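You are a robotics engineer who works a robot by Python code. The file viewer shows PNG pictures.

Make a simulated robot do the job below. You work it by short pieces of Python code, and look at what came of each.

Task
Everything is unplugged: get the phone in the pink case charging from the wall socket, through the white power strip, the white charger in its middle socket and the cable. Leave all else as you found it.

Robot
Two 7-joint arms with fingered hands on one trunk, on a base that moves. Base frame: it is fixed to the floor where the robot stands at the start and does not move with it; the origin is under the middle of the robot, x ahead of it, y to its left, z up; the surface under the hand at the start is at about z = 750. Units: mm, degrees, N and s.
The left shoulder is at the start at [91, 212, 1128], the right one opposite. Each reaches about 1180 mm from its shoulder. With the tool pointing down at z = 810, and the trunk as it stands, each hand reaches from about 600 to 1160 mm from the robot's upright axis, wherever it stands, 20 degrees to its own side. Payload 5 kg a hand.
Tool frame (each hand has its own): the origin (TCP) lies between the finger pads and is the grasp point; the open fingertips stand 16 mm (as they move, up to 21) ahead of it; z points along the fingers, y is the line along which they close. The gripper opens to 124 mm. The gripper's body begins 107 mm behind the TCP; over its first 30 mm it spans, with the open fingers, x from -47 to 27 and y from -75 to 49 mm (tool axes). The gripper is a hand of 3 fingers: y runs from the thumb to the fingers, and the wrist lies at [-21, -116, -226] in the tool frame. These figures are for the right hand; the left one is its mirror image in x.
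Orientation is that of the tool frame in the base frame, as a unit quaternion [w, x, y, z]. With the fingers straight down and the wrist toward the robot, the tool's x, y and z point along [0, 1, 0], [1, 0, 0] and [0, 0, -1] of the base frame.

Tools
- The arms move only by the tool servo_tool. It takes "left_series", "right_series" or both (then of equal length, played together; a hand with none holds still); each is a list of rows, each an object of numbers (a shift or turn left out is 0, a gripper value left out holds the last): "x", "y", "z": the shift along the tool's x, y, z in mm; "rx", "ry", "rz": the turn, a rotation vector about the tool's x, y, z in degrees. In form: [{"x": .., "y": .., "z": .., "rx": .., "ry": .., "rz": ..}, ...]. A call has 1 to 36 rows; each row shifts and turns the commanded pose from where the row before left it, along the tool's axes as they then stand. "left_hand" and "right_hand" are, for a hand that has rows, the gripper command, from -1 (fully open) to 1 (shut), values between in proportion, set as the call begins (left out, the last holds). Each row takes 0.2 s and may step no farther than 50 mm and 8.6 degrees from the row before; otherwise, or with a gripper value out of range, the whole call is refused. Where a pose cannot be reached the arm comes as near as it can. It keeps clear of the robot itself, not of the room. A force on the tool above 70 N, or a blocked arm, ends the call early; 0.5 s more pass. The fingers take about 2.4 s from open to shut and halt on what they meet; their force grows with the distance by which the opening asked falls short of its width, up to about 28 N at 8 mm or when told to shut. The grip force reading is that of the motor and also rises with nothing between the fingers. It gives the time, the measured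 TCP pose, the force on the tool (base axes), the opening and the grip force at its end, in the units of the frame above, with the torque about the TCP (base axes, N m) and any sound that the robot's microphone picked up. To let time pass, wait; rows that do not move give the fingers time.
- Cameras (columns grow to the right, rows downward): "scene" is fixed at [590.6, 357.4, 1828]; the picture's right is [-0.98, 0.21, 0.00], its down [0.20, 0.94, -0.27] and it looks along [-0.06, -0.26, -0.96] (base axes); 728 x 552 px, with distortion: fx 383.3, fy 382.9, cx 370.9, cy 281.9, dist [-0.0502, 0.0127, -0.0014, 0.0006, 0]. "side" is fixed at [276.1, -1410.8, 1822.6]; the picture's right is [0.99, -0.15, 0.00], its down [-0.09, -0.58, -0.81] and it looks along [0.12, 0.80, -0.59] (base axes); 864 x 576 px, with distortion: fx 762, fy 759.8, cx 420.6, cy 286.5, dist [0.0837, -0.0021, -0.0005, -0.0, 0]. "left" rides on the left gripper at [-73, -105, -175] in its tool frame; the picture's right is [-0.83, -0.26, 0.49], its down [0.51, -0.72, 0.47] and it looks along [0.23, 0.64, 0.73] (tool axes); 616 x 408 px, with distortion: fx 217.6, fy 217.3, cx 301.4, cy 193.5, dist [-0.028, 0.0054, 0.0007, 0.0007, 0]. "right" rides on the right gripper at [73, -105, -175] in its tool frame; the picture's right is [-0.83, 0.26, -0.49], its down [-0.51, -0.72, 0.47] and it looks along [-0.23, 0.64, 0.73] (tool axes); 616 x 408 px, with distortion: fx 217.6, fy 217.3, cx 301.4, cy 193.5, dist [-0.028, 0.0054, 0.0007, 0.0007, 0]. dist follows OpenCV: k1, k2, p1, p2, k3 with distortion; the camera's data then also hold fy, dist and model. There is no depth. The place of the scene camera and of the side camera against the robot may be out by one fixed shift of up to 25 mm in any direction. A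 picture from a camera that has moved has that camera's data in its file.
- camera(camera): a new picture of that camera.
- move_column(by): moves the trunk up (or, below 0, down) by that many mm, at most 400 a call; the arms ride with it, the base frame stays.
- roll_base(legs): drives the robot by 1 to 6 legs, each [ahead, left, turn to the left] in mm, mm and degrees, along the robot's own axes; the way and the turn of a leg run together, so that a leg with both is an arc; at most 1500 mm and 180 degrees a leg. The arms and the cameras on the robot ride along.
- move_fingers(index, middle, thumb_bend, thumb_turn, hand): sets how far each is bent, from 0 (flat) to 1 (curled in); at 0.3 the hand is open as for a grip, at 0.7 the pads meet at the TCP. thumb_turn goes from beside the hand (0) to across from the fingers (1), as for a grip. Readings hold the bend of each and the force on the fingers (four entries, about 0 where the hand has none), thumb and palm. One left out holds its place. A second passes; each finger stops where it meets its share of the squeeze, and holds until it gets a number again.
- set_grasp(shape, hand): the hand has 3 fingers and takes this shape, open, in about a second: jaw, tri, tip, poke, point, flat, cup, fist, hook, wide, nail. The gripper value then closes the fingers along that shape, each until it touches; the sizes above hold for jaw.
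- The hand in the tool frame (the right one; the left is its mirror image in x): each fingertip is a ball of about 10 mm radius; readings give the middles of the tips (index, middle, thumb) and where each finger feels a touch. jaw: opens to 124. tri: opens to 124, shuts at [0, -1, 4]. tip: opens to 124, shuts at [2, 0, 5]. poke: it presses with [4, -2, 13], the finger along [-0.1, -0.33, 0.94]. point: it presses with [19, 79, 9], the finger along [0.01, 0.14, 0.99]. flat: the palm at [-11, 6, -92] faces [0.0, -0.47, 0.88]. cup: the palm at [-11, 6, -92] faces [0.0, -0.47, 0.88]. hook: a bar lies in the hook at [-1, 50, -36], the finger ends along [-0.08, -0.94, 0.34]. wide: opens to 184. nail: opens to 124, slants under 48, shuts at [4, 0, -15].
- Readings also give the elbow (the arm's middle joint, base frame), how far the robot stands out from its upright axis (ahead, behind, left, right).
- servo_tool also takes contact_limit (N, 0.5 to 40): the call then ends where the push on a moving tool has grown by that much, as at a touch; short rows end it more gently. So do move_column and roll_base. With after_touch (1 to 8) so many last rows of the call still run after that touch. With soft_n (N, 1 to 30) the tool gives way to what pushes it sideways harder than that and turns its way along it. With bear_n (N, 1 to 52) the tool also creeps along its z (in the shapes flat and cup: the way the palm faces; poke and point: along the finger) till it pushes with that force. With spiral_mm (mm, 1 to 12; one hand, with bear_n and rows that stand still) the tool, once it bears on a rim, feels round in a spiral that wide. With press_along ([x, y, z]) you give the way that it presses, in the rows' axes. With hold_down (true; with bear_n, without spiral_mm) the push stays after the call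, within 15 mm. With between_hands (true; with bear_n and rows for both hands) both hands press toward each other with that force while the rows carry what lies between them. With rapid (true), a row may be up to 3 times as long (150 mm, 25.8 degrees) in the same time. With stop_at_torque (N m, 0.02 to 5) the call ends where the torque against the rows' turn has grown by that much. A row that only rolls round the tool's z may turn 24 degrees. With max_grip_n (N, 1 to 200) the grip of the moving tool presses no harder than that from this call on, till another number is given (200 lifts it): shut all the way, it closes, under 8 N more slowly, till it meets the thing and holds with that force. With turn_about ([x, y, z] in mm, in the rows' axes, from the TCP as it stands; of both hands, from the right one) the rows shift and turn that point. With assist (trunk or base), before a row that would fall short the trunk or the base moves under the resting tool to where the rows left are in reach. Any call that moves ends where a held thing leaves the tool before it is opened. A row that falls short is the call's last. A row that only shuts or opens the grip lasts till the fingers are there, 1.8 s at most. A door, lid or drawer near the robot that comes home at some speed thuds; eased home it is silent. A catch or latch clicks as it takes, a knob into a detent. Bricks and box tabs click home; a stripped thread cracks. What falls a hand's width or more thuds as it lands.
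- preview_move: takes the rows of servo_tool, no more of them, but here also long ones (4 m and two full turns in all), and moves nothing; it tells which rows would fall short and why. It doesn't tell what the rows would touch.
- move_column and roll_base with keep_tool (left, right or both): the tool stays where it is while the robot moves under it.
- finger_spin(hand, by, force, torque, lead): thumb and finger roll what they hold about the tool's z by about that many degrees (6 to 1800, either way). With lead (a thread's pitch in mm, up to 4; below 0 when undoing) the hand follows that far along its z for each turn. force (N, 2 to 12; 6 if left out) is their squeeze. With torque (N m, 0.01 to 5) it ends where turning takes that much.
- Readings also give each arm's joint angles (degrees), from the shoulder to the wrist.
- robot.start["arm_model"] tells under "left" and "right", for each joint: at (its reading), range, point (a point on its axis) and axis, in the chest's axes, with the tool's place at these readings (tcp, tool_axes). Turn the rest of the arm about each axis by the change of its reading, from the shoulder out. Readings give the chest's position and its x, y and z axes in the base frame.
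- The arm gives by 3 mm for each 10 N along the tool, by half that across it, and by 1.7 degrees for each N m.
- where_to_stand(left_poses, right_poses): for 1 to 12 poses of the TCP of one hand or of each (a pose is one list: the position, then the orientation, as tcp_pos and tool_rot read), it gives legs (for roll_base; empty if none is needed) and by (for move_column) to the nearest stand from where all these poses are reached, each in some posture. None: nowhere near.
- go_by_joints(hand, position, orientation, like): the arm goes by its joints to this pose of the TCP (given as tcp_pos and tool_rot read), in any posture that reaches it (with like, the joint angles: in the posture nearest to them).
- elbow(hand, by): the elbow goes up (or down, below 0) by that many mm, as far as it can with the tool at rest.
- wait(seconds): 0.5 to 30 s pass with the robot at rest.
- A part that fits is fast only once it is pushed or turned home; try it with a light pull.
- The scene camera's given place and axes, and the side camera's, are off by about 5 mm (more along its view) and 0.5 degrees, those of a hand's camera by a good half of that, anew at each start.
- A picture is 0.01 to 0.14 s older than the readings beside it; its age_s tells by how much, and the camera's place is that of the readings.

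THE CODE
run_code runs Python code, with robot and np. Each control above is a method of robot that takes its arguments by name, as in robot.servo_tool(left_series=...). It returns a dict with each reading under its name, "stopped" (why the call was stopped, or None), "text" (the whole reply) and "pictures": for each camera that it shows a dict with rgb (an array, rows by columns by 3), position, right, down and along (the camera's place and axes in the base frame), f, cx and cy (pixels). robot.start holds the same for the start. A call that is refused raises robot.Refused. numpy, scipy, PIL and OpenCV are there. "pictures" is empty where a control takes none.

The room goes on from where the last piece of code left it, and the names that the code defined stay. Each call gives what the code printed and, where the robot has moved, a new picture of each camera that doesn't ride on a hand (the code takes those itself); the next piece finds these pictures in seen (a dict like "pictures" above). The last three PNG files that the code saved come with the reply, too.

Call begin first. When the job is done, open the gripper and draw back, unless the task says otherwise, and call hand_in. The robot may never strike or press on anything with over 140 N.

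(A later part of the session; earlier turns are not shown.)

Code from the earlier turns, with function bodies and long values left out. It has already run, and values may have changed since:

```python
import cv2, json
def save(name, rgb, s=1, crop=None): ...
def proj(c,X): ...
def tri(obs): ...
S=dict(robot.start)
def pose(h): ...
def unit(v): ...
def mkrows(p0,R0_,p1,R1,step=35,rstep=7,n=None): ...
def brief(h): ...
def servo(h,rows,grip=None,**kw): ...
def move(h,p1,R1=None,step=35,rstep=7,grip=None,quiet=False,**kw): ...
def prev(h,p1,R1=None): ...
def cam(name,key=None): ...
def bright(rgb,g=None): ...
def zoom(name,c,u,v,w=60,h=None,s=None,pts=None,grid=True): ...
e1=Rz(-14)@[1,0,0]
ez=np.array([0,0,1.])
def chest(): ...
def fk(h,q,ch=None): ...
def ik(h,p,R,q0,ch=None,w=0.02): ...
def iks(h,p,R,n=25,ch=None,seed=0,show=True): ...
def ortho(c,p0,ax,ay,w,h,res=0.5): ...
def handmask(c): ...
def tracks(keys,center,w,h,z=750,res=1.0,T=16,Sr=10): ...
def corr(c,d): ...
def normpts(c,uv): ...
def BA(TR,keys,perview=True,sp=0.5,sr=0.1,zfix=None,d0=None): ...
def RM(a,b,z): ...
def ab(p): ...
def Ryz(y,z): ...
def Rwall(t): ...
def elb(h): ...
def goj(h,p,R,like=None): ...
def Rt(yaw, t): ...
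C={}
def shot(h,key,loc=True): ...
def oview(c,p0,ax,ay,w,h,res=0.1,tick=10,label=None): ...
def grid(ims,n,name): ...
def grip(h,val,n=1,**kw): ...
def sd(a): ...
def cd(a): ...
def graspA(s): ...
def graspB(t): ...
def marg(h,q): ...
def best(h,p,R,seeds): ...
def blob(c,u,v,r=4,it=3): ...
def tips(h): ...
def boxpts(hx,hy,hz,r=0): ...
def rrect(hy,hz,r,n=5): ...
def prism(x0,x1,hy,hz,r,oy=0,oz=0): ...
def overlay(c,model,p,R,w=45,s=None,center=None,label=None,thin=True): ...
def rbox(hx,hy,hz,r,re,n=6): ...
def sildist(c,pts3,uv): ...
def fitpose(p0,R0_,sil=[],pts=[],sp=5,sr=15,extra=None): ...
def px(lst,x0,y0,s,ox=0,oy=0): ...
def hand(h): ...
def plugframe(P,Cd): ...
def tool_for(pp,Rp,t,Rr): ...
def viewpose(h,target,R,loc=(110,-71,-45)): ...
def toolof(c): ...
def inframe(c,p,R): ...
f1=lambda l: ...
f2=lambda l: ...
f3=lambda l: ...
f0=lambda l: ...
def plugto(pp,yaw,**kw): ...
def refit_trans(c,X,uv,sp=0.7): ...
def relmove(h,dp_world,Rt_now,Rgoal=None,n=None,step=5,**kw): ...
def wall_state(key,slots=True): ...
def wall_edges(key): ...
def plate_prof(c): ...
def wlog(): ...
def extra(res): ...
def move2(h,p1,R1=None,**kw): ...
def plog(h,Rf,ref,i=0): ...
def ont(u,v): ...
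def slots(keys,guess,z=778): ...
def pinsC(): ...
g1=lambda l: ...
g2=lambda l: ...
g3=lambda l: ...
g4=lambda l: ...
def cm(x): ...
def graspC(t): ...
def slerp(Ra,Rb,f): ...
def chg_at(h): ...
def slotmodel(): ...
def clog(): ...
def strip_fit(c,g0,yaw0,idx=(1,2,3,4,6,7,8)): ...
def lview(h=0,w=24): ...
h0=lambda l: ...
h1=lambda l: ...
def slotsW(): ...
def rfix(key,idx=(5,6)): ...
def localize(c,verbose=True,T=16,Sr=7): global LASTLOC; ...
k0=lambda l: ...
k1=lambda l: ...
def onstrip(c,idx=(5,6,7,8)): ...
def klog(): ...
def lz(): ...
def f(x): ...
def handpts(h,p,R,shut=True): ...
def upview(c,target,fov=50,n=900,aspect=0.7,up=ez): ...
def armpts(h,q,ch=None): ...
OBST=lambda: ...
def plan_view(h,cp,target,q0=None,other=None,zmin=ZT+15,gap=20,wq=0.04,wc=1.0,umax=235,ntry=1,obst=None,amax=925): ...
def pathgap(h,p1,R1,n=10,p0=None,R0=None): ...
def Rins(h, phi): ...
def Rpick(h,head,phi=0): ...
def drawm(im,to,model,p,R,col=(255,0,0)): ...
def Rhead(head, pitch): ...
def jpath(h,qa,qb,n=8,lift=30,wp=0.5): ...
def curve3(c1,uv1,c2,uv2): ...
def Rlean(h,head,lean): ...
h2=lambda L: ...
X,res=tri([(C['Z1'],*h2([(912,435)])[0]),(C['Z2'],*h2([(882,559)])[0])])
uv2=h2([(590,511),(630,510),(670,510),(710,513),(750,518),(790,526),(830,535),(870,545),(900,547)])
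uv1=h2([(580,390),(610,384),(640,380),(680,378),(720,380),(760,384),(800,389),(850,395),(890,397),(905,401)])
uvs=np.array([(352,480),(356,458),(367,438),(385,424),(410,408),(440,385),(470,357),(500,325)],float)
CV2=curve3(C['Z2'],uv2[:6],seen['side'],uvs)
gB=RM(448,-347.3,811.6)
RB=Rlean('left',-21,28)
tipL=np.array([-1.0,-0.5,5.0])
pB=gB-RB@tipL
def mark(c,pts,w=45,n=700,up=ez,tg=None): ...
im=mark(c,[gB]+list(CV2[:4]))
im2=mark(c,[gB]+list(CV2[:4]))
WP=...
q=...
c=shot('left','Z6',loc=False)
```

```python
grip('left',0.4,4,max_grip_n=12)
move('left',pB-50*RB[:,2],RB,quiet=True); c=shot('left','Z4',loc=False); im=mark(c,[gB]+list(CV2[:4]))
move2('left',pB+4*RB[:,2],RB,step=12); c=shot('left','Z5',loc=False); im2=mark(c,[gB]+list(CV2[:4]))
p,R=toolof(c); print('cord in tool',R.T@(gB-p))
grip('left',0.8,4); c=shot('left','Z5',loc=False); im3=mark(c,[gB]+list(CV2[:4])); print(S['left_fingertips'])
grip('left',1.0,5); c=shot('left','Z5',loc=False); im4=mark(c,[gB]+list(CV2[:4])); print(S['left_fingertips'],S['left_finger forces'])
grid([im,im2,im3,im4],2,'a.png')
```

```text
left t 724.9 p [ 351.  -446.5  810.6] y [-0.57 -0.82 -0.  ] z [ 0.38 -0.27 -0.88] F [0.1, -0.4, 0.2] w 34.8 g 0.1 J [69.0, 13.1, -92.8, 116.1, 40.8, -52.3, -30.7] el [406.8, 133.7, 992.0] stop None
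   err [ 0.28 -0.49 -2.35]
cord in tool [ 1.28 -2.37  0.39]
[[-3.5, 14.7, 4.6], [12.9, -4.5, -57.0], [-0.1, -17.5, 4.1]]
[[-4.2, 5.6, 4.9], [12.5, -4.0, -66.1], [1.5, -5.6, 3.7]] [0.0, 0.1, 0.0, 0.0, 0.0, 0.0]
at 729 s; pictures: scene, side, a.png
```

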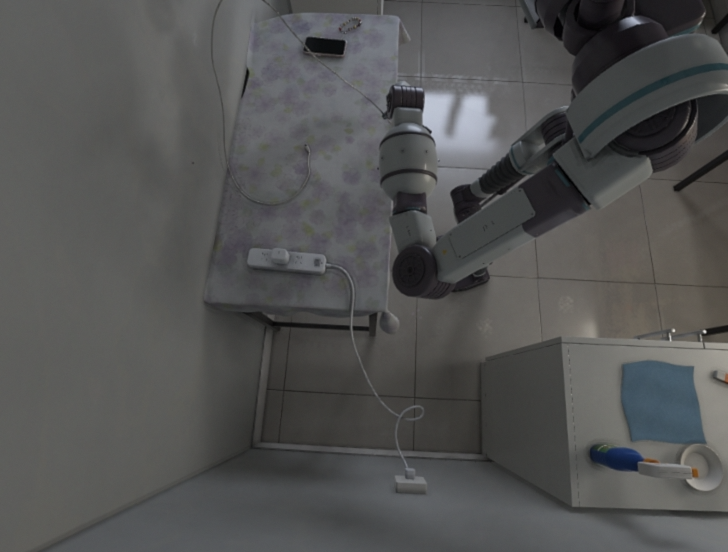

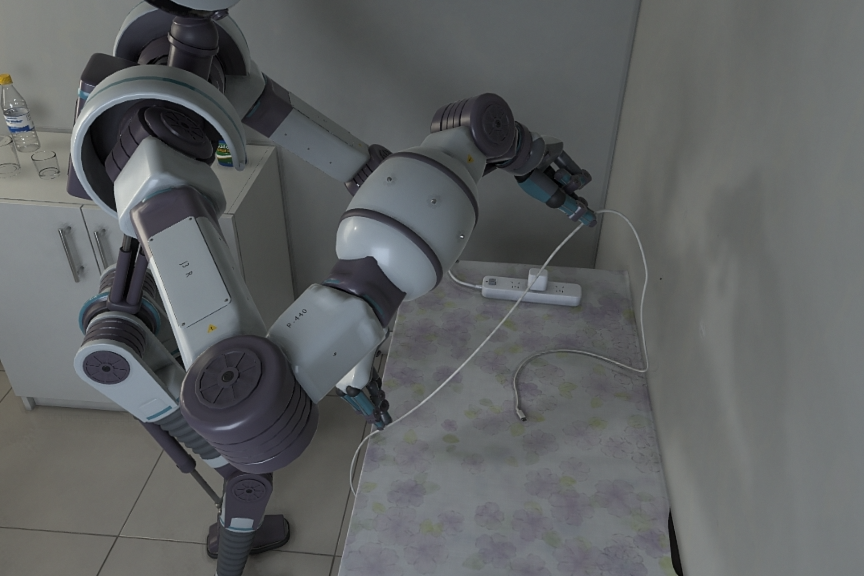

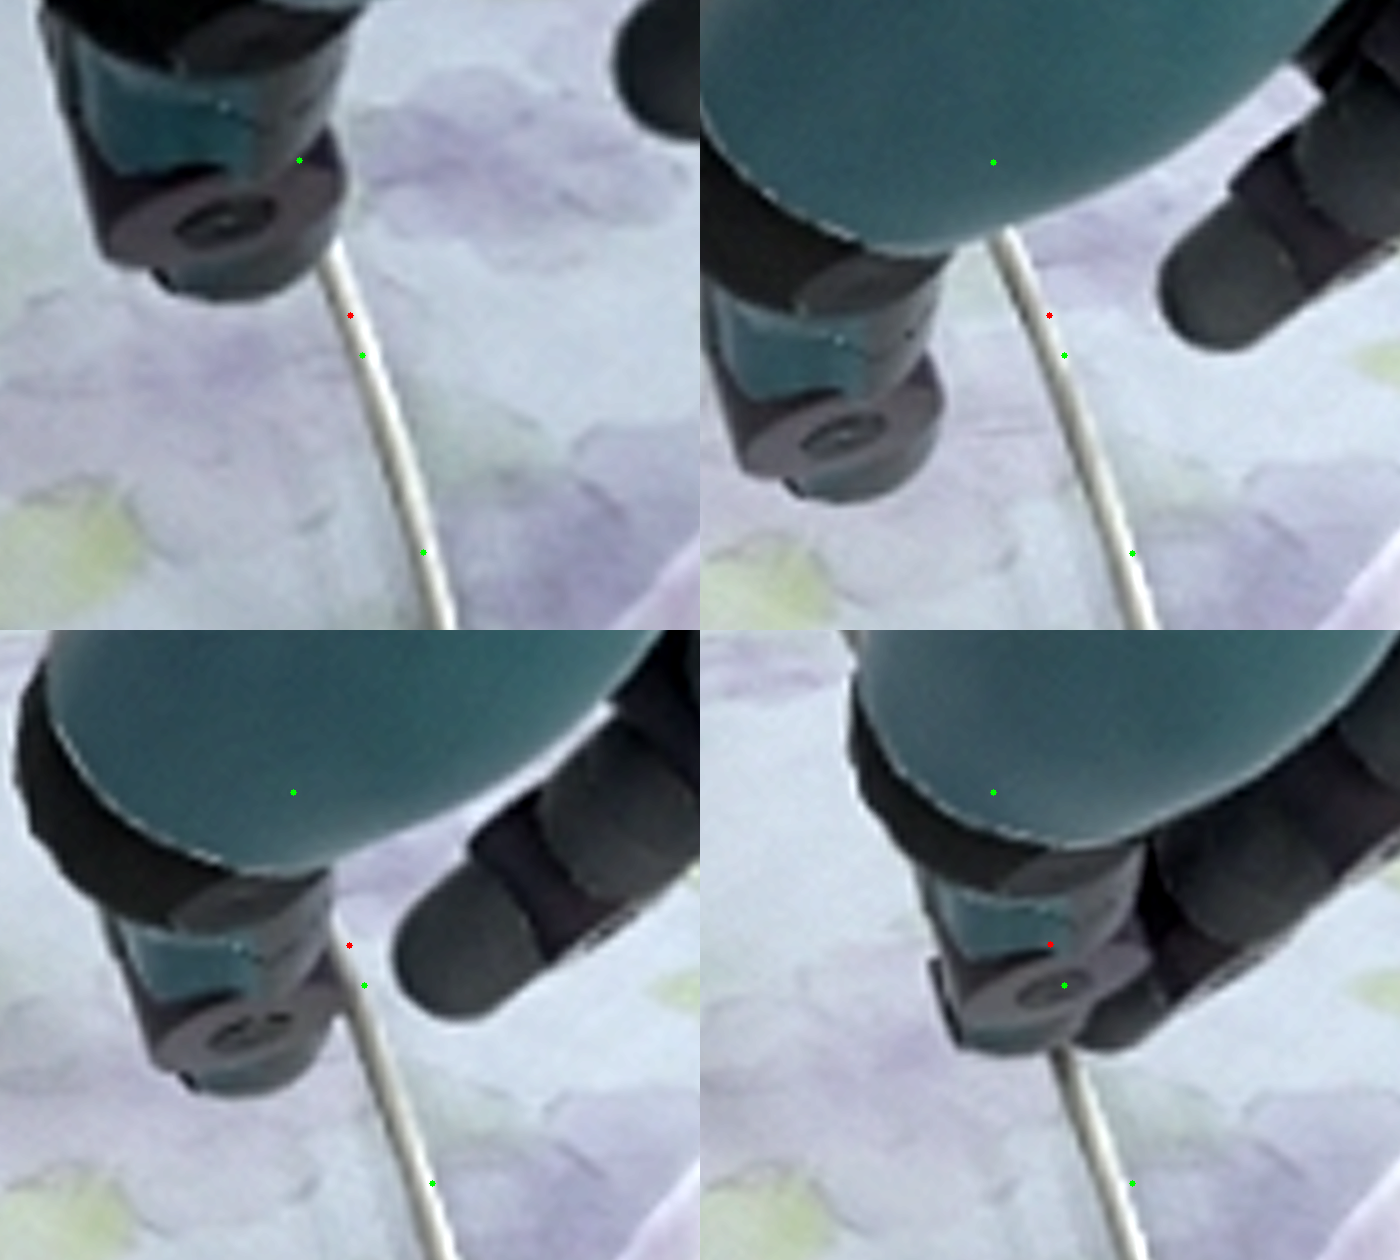

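```python
c0=shot('left','Z7',loc=False)
p,R=pose('left'); move('left',p+60*ez+10*e1,R,step=12); print(S['left_fingertips'],S['left_finger forces'])
c=shot('left','Z8',loc=False); save('a.png',np.vstack([bright(c0['rgb']),bright(c['rgb'])]),1.6)
```

```text
left t 732.8 p [ 360.  -449.1  870.4] y [-0.57 -0.82 -0.  ] z [ 0.38 -0.27 -0.88] F [0.1, -0.7, 0.1] w 0.0 g 12.2 J [72.8, 12.1, -89.5, 119.3, 45.0, -56.5, -28.9] el [428.4, 128.0, 1020.3] stop None
   err [-0.7  -0.18 -0.2 ] 0.22
[[-4.2, 5.6, 4.9], [13.2, -3.9, -64.3], [0.8, -6.5, 3.6]] [0.0, 0.1, 0.0, 0.0, 0.0, 0.0]
at 733 s; pictures: scene, side, a.png
```

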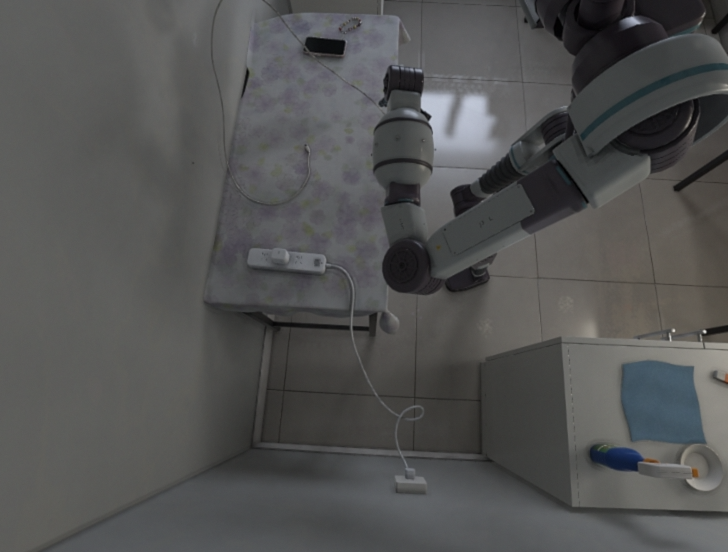

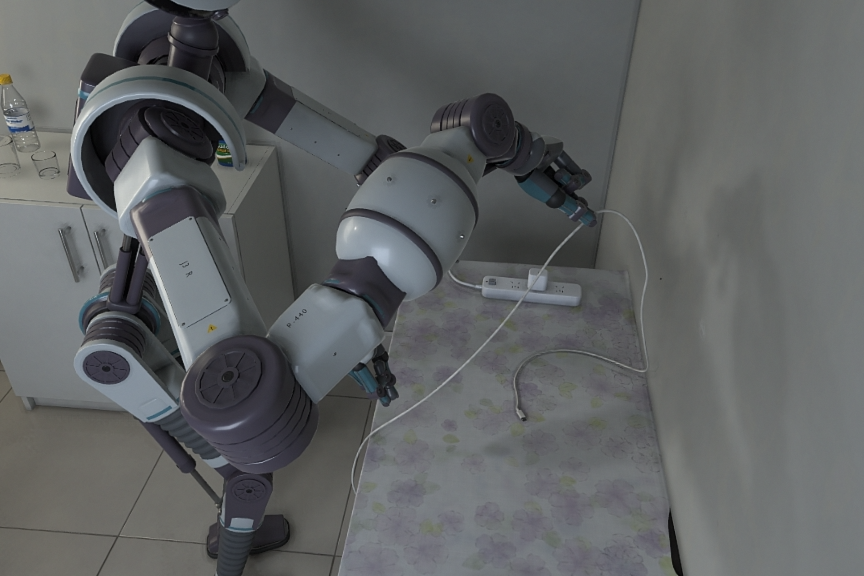

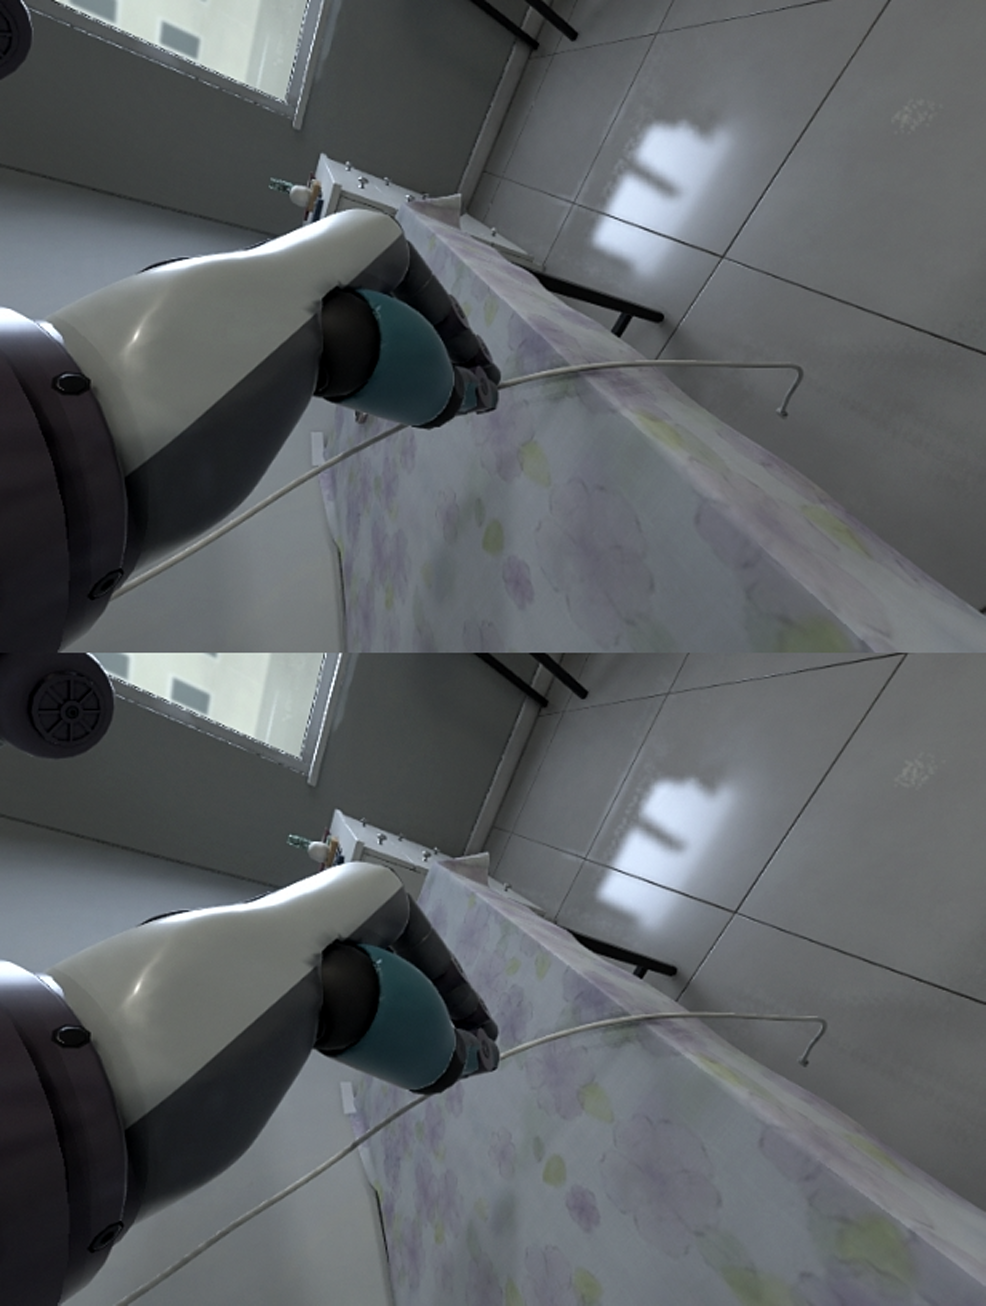

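```python
grip('left',0.4,3)
p,R=pose('left'); move('left',RM(440,-230,860),Rlean('left',-21,28),quiet=True); shot('left','Z9',loc=False)
move('left',RM(420,-420,880),Rlean('left',-21,28),quiet=True); shot('left','Z10',loc=False)
ims=[mark(C[k],[gB]+list(CV2[:5]),w=70) for k in ['Z1','Z6','Z9','Z10']]
grid(ims,2,'a.png'); print([ab(C[k]['position']).round(0) for k in ['Z1','Z6','Z9','Z10']])
```

```text
[array([ 239., -128.,  959.]), array([ 330., -184., 1067.]), array([337., -82., 977.]), array([ 318., -268.,  999.])]
at 740 s; pictures: scene, side, a.png
```

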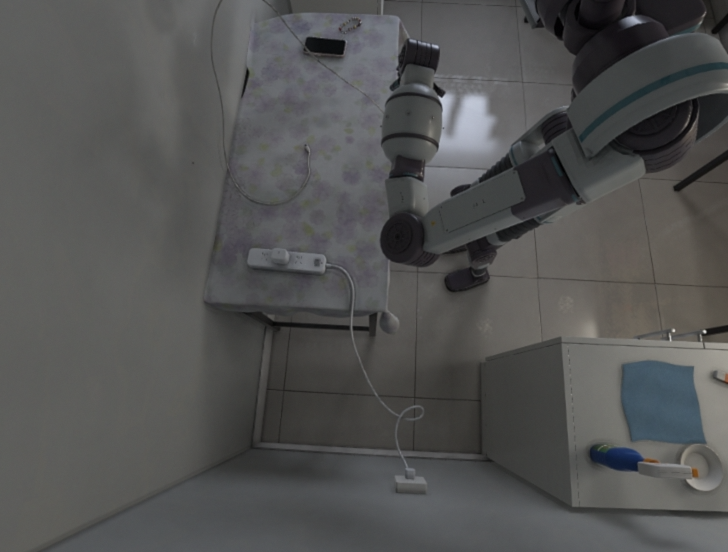

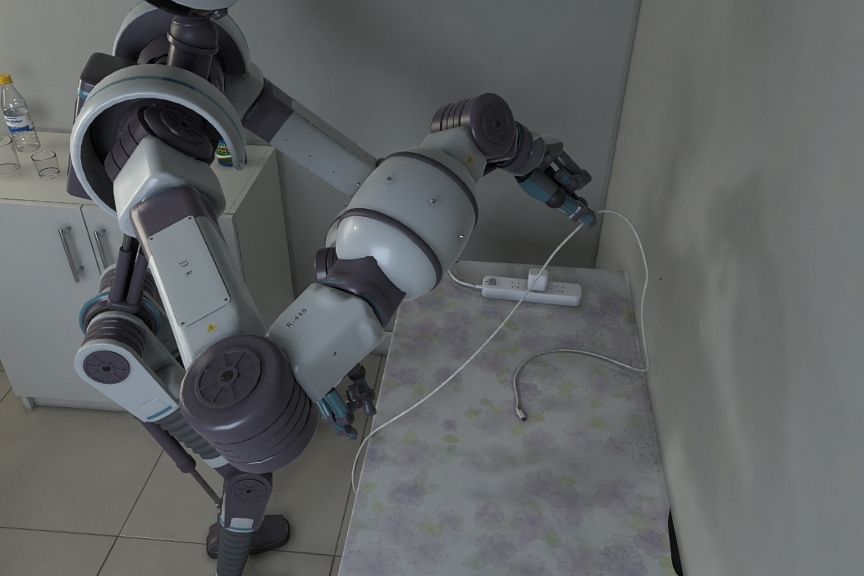

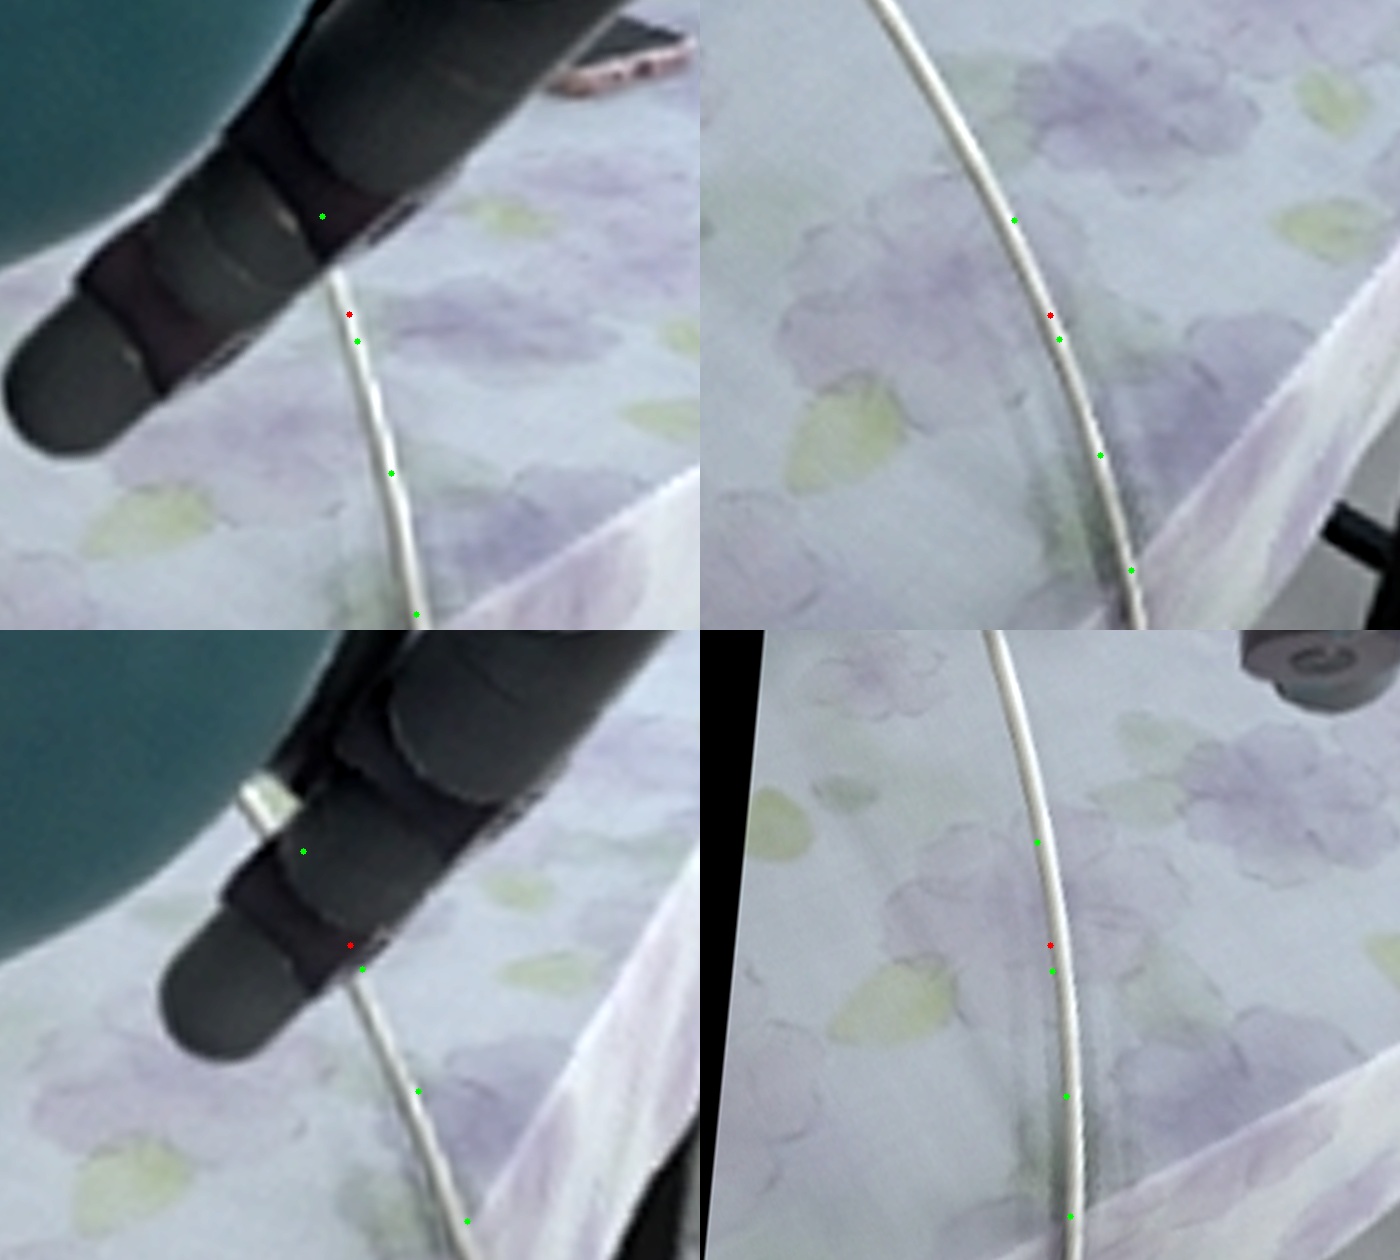

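```python
def ridge(c,X,d,w=12):
    # centre of the bright cord across direction d, near X
    o=c['position']; n=unit(np.cross(d,X-o)); t=np.arange(-w,w+.01,0.2); g=c['rgb'].astype(np.float32).mean(2)
    prof=0
    for s_ in (-2,0,2):
        uv=proj(c,X+s_*d+t[:,None]*n).astype(np.float32); prof=prof+cv2.remap(g,uv[:,0][None],uv[:,1][None],cv2.INTER_CUBIC)[0]/3
    dev=np.abs(prof-np.median(prof)); k=np.convolve(dev,np.ones(21)/21,'same'); i=np.argmax(k); return n,t[i]
def fitcord(keys,X,d):
    A=[];b=[]
    for k in keys:
        n,t=ridge(C[k],X,d); A.append(n); b.append(t)
    A.append(d); b.append(0); x,res,*_=np.linalg.lstsq(np.array(A),np.array(b),rcond=None); print(np.round(b,1),(np.array(A)@x-b).round(1)); return X+x
dB=unit(CV2[1]-CV2[2])
Xa=fitcord(['Z1','Z6','Z9','Z10'],CV2[2],dB); Xb=fitcord(['Z1','Z6','Z10'],CV2[1],dB); print(ab(Xa),ab(Xb),RB.T@(Xa-CV2[2]),RB.T@(Xb-CV2[1]))
```

```text
[ 1.  1.  3. -1.  0.] [ 0.1 -0.1  0.   0.  -0. ]
[ 0.8  0.8 -1.8  0. ] [ 0.1 -0.1  0.   0. ]
[ 434.78 -344.08  781.09] [ 450.91 -351.51  801.79] [3.13 1.81 6.34] [4.14 2.92 8.4 ]
at 740 s; pictures: none, as the robot has not moved
```

```python
gB=Xb+0.25*(Xb-Xa); pB=gB-RB@np.array([-1.5,-0.5,2.8])
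move('left',pB-45*RB[:,2],RB,quiet=True); move2('left',pB,RB,step=12)
c=shot('left','Z5',loc=False); im2=mark(c,[gB,Xa,Xb]); p,R=toolof(c); print('cord in tool',R.T@(gB-p))
grip('left',1.0,6,max_grip_n=10); c=shot('left','Z5',loc=False); im4=mark(c,[gB,Xa,Xb]); print(S['left_fingertips'],S['left_finger forces'])
p,R=pose('left'); move('left',p+60*ez-10*e1,R,step=12); c=shot('left','Z8',loc=False)
grid([im2,im4],2,'a.png'); save('b.png',bright(c['rgb']),2)
```

```text
left t 742.8 p [ 356.6 -453.2  809.2] y [-0.57 -0.82 -0.  ] z [ 0.38 -0.27 -0.88] F [0.4, -0.3, 0.4] w 37.3 g 0.0 J [69.3, 12.2, -92.8, 114.5, 41.5, -51.7, -31.2] el [408.5, 128.7, 994.7] stop None
   err [ 0.94  0.14 -0.94]
cord in tool [-1.24 -1.21  2.67]
[[-4.2, 4.9, 5.4], [12.8, -3.5, -69.6], [-0.2, -12.4, 3.5]] [0.1, 0.0, 0.0, 0.0, 0.0, 0.0]
left t 747.5 p [ 345.5 -450.6  868.8] y [-0.57 -0.82 -0.  ] z [ 0.39 -0.27 -0.88] F [-0.1, 0.6, -0.9] w 0.0 g 9.8 J [71.9, 11.5, -90.1, 120.1, 43.2, -57.4, -27.7] el [424.9, 123.3, 1013.4] stop None
   err [-1.3  -0.12 -0.6 ] 0.0
at 748 s; pictures: scene, side, a.png, b.png
```

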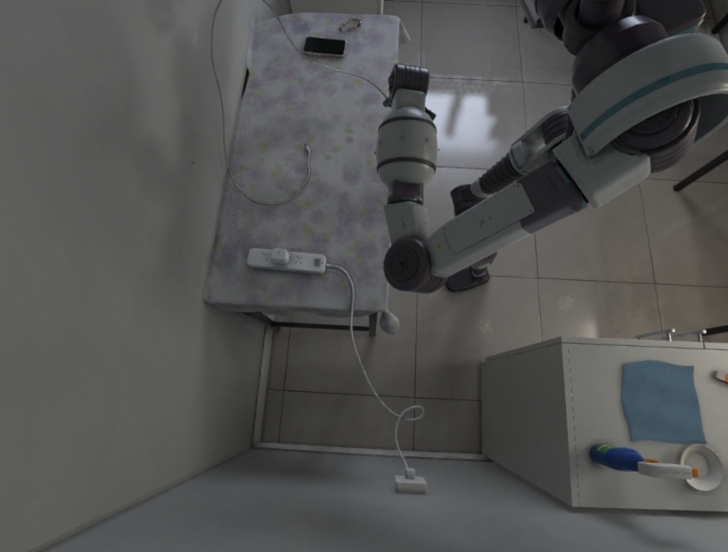

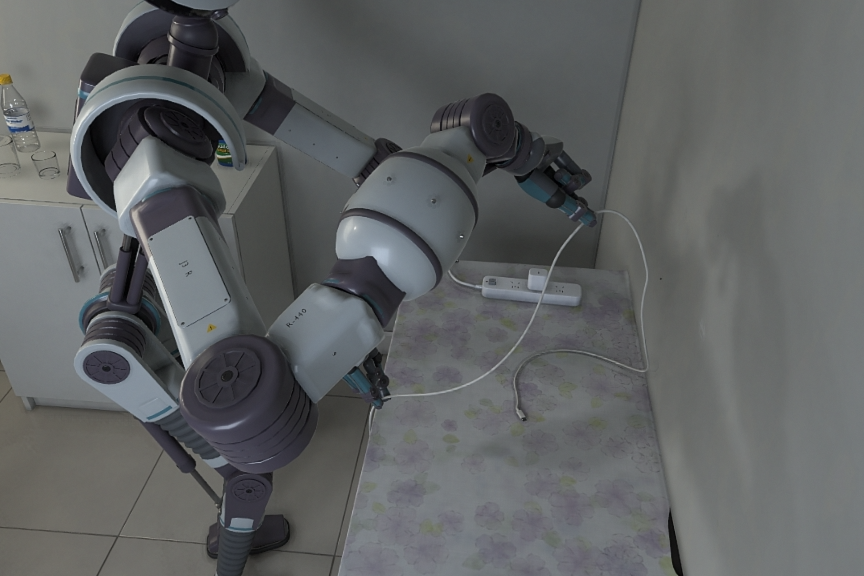

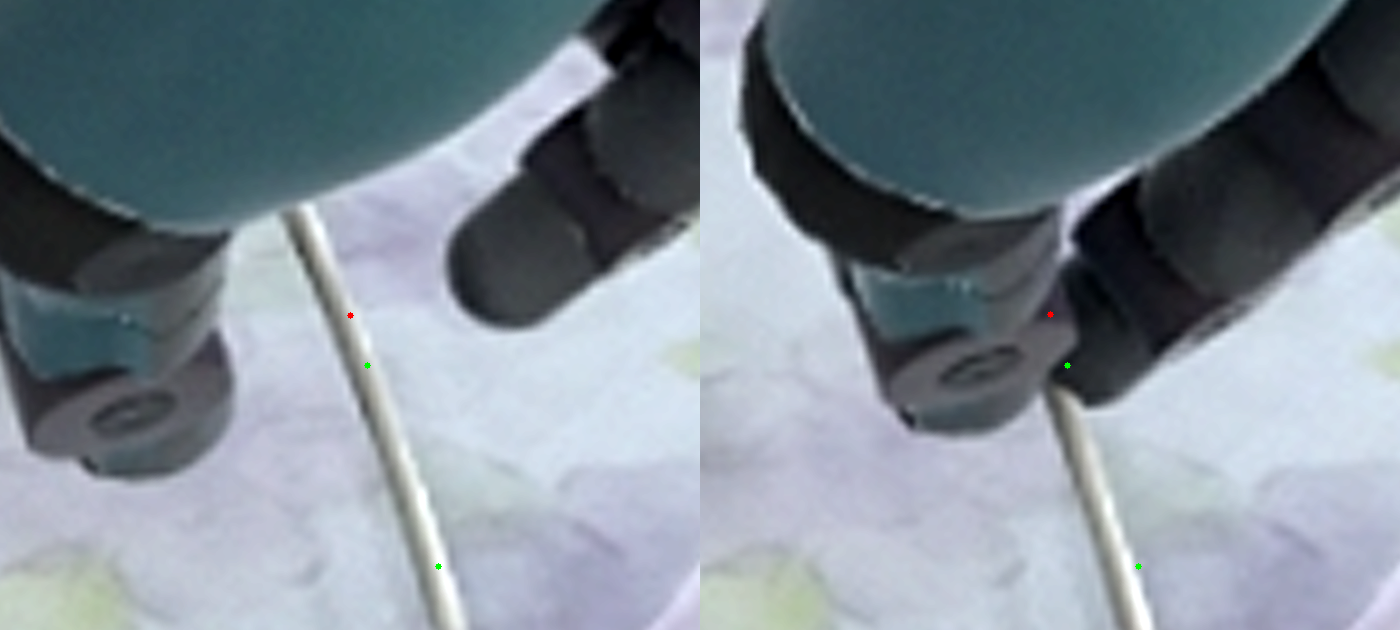

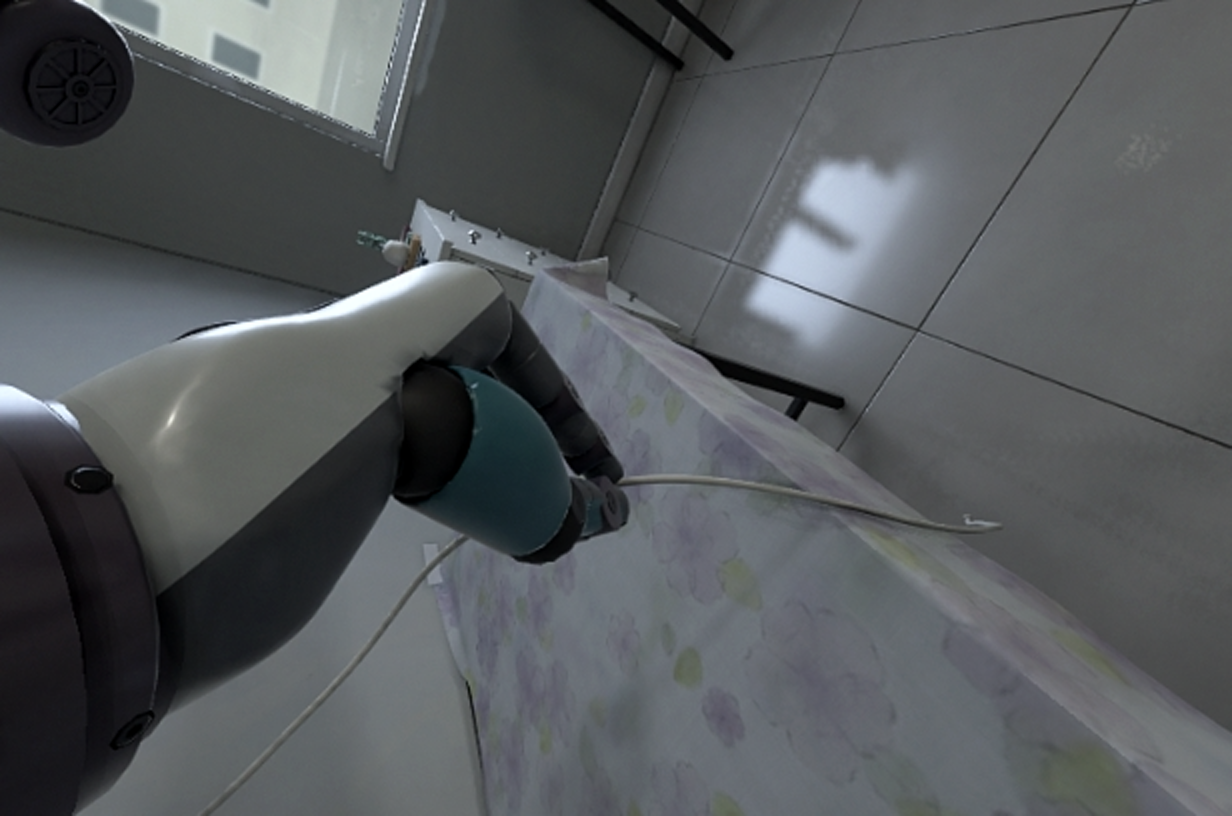

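```python
Rr_=Rlean('right',-35,25); pr=RM(790,-430,790)
print(best('right',pr,Rr_,[S['right_joint angles']]))
move('right',RM(770,-400,1000),Rlean('right',-25,35),step=22,quiet=True)
move('right',pr,Rr_,step=18); elb('right')
c=shot('right','Z11',loc=False); save('b.png',bright(c['rgb']),2)
```

```text
(np.float64(39.9887998014169), array([ 35.25,  67.23, -36.69, 104.01,  44.67, -35.99, -11.24]))
right t 754.4 p [ 663.4 -607.5  791. ] y [0.75 0.66 0.  ] z [ 0.28 -0.32 -0.91] F [0.9, 0.5, 0.0] w 0.0 g 11.8 J [40.8, 69.6, -44.7, 104.0, 43.7, -33.5, -7.0] el [142.4, -800.6, 1138.5] stop None
   err [0.89 0.85 1.  ] 0.09
   elbow room [ 331.85 -742.37 1138.5 ]
at 755 s; pictures: scene, side, b.png
```

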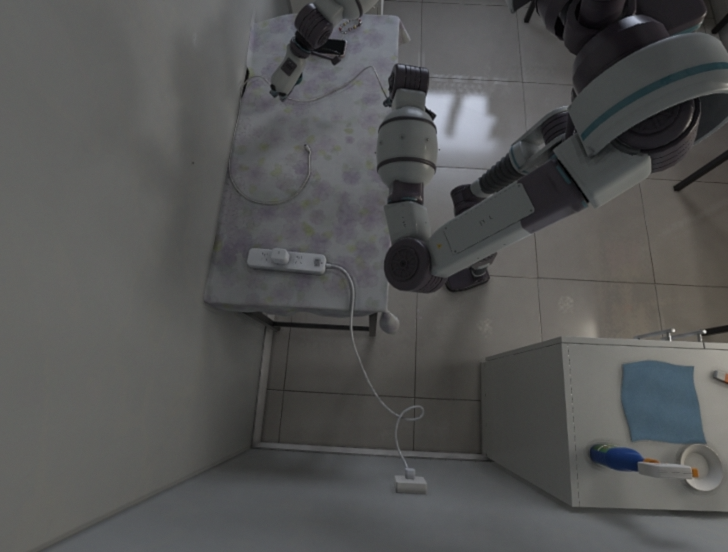

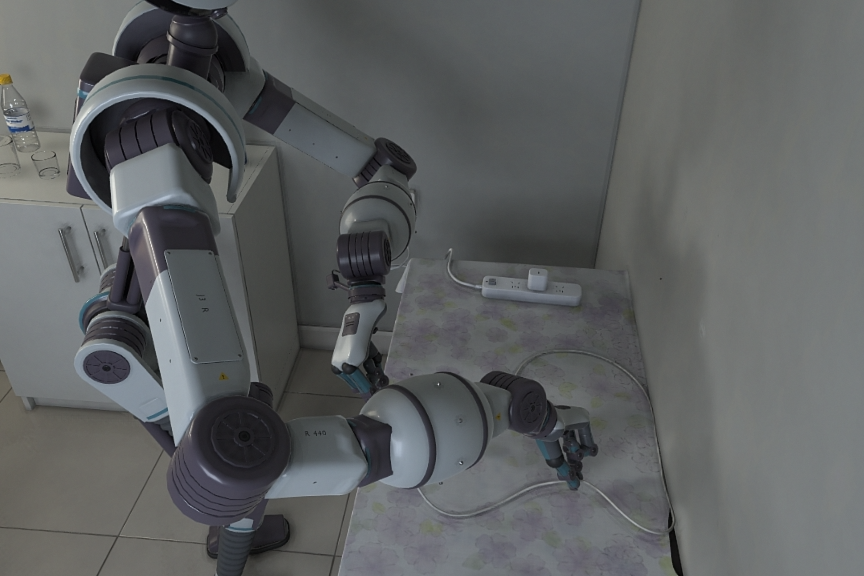

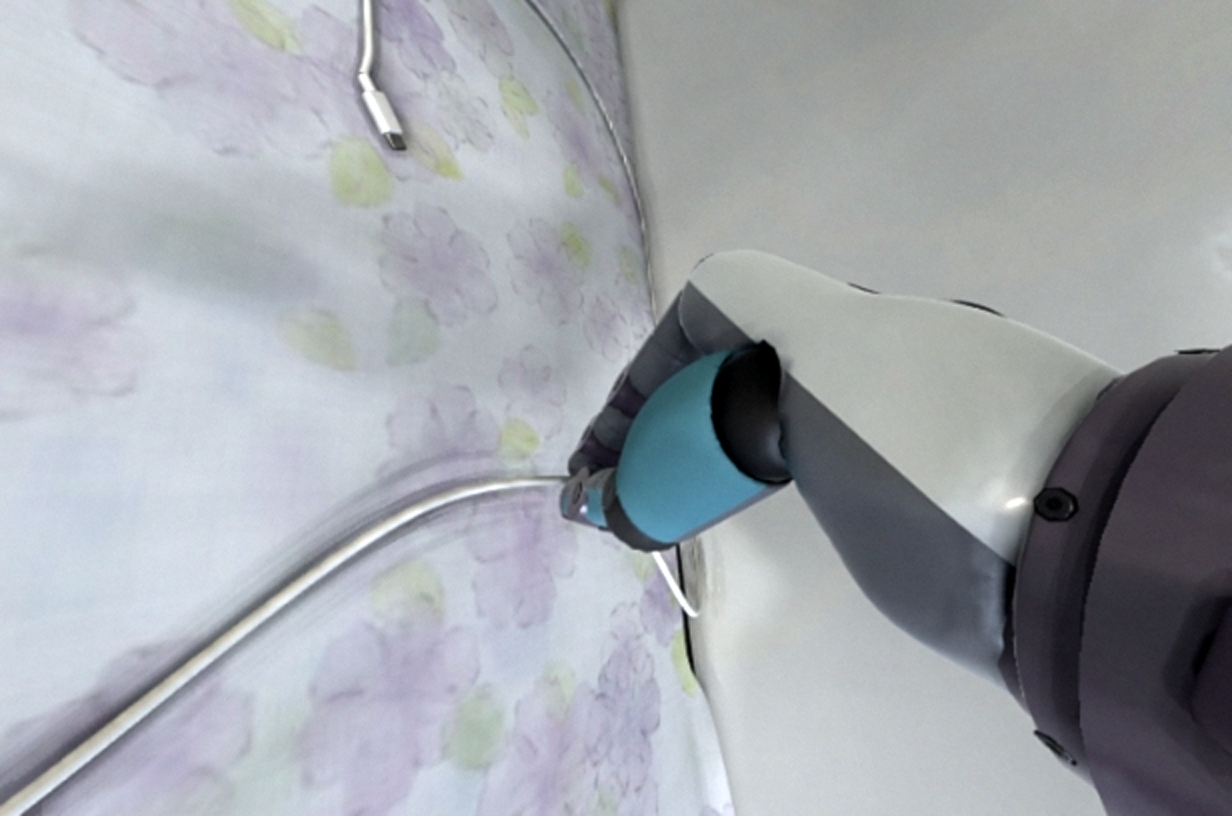

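```python
move('right',RM(700,-440,775),Rlean('right',-15,20),step=15)
grip('right',0.4,4); p,R=pose('right'); move('right',p+60*ez,R,step=15,quiet=True)
move('right',RM(720,-560,950),Rlean('right',-30,30)); c=shot('right','Z11',loc=False); save('b.png',bright(c['rgb']),2)
```

```text
right t 756.6 p [ 574.1 -595.   775.6] y [0.48 0.87 0.01] z [ 0.31 -0.16 -0.94] F [-0.6, -0.2, 0.1] w 0.0 g 11.8 J [41.2, 79.6, -54.3, 106.9, 83.5, -21.6, -50.5] el [113.9, -823.2, 1210.5] stop None
   err [1.34 1.28 0.6 ] 0.52
right t 761.3 p [ 565.3 -718.1  950.5] y [ 0.69  0.72 -0.  ] z [ 0.36 -0.35 -0.87] F [-0.9, 0.2, 0.4] w 35.5 g 0.1 J [47.3, 100.2, -55.3, 116.4, 65.1, -16.8, -18.3] el [40.6, -839.8, 1369.4] stop None
   err [ 2.16 -0.55  0.5 ] 0.2
at 761 s; pictures: scene, side, b.png
```

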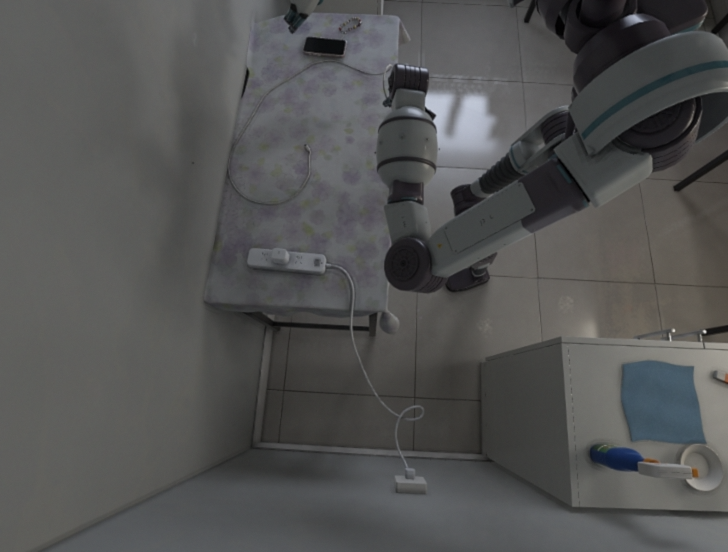

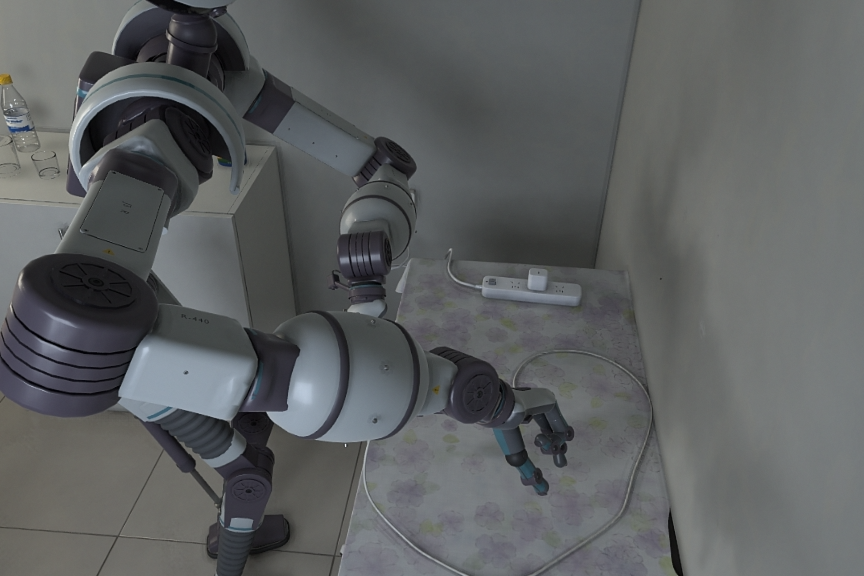

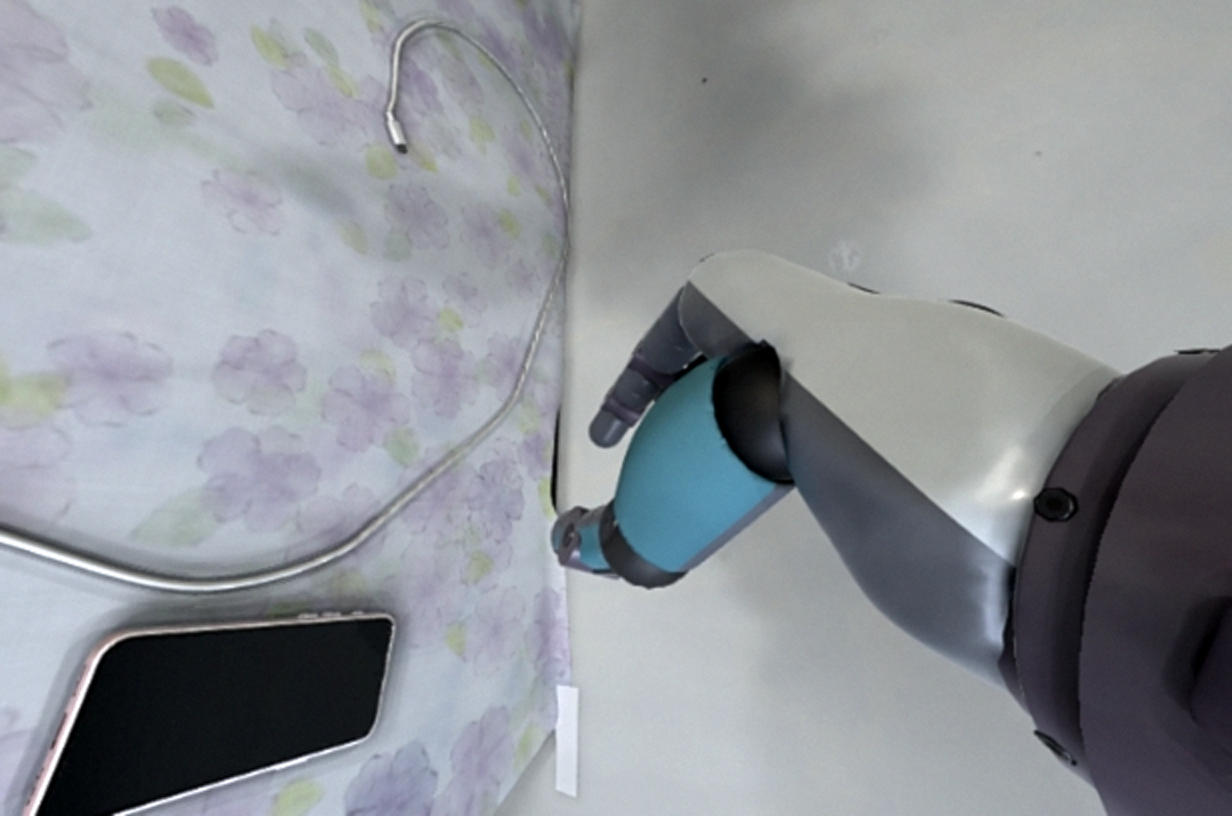

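```python
q=S['left_joint angles']
WP=[(RM(425,-350,1000),Rlean('left',-30,28)),(RM(440,-350,1150),Rlean('left',-40,35)),(RM(470,-340,1300),Rlean('left',-40,45))]
for p_,R_ in WP:
    m,q=best('left',p_,R_,[q]); print(m,q.round(0),ab(fk('left',q)[2][3]).round(0))
for w_ in WP[:2]: move('left',*w_,step=12)
c=shot('left','Z6',loc=False); save('a.png',bright(c['rgb']),2)
```

```text
17.196936532084948 [ 82.  10. -83. 127.  60. -63. -31.] [ 435.  219. 1089.]
16.911147023935612 [ 91.   8. -71. 127.  78. -66. -41.] [ 471.  214. 1168.]
19.072104637817844 [100.   7. -58. 125.  85. -67. -43.] [ 488.  217. 1246.]
left t 764.1 p [ 327.9 -442.3 1000.9] y [-0.7  -0.72  0.  ] z [ 0.34 -0.33 -0.88] F [0.7, 0.1, -0.6] w 0.0 g 10.9 J [82.0, 9.8, -83.3, 126.8, 60.4, -62.6, -30.7] el [474.4, 108.1, 1092.0] stop None
   err [0.2  0.12 0.9 ] 0.07
left t 767.2 p [ 342.8 -446.3 1149.3] y [-0.81 -0.59 -0.  ] z [ 0.34 -0.46 -0.82] F [0.1, 0.0, -0.4] w 0.0 g 10.2 J [92.4, 8.1, -71.6, 126.9, 78.2, -64.3, -40.8] el [510.8, 97.0, 1179.9] stop None
   err [ 0.54 -0.25 -0.7 ] 0.29
at 768 s; pictures: scene, side, a.png
```

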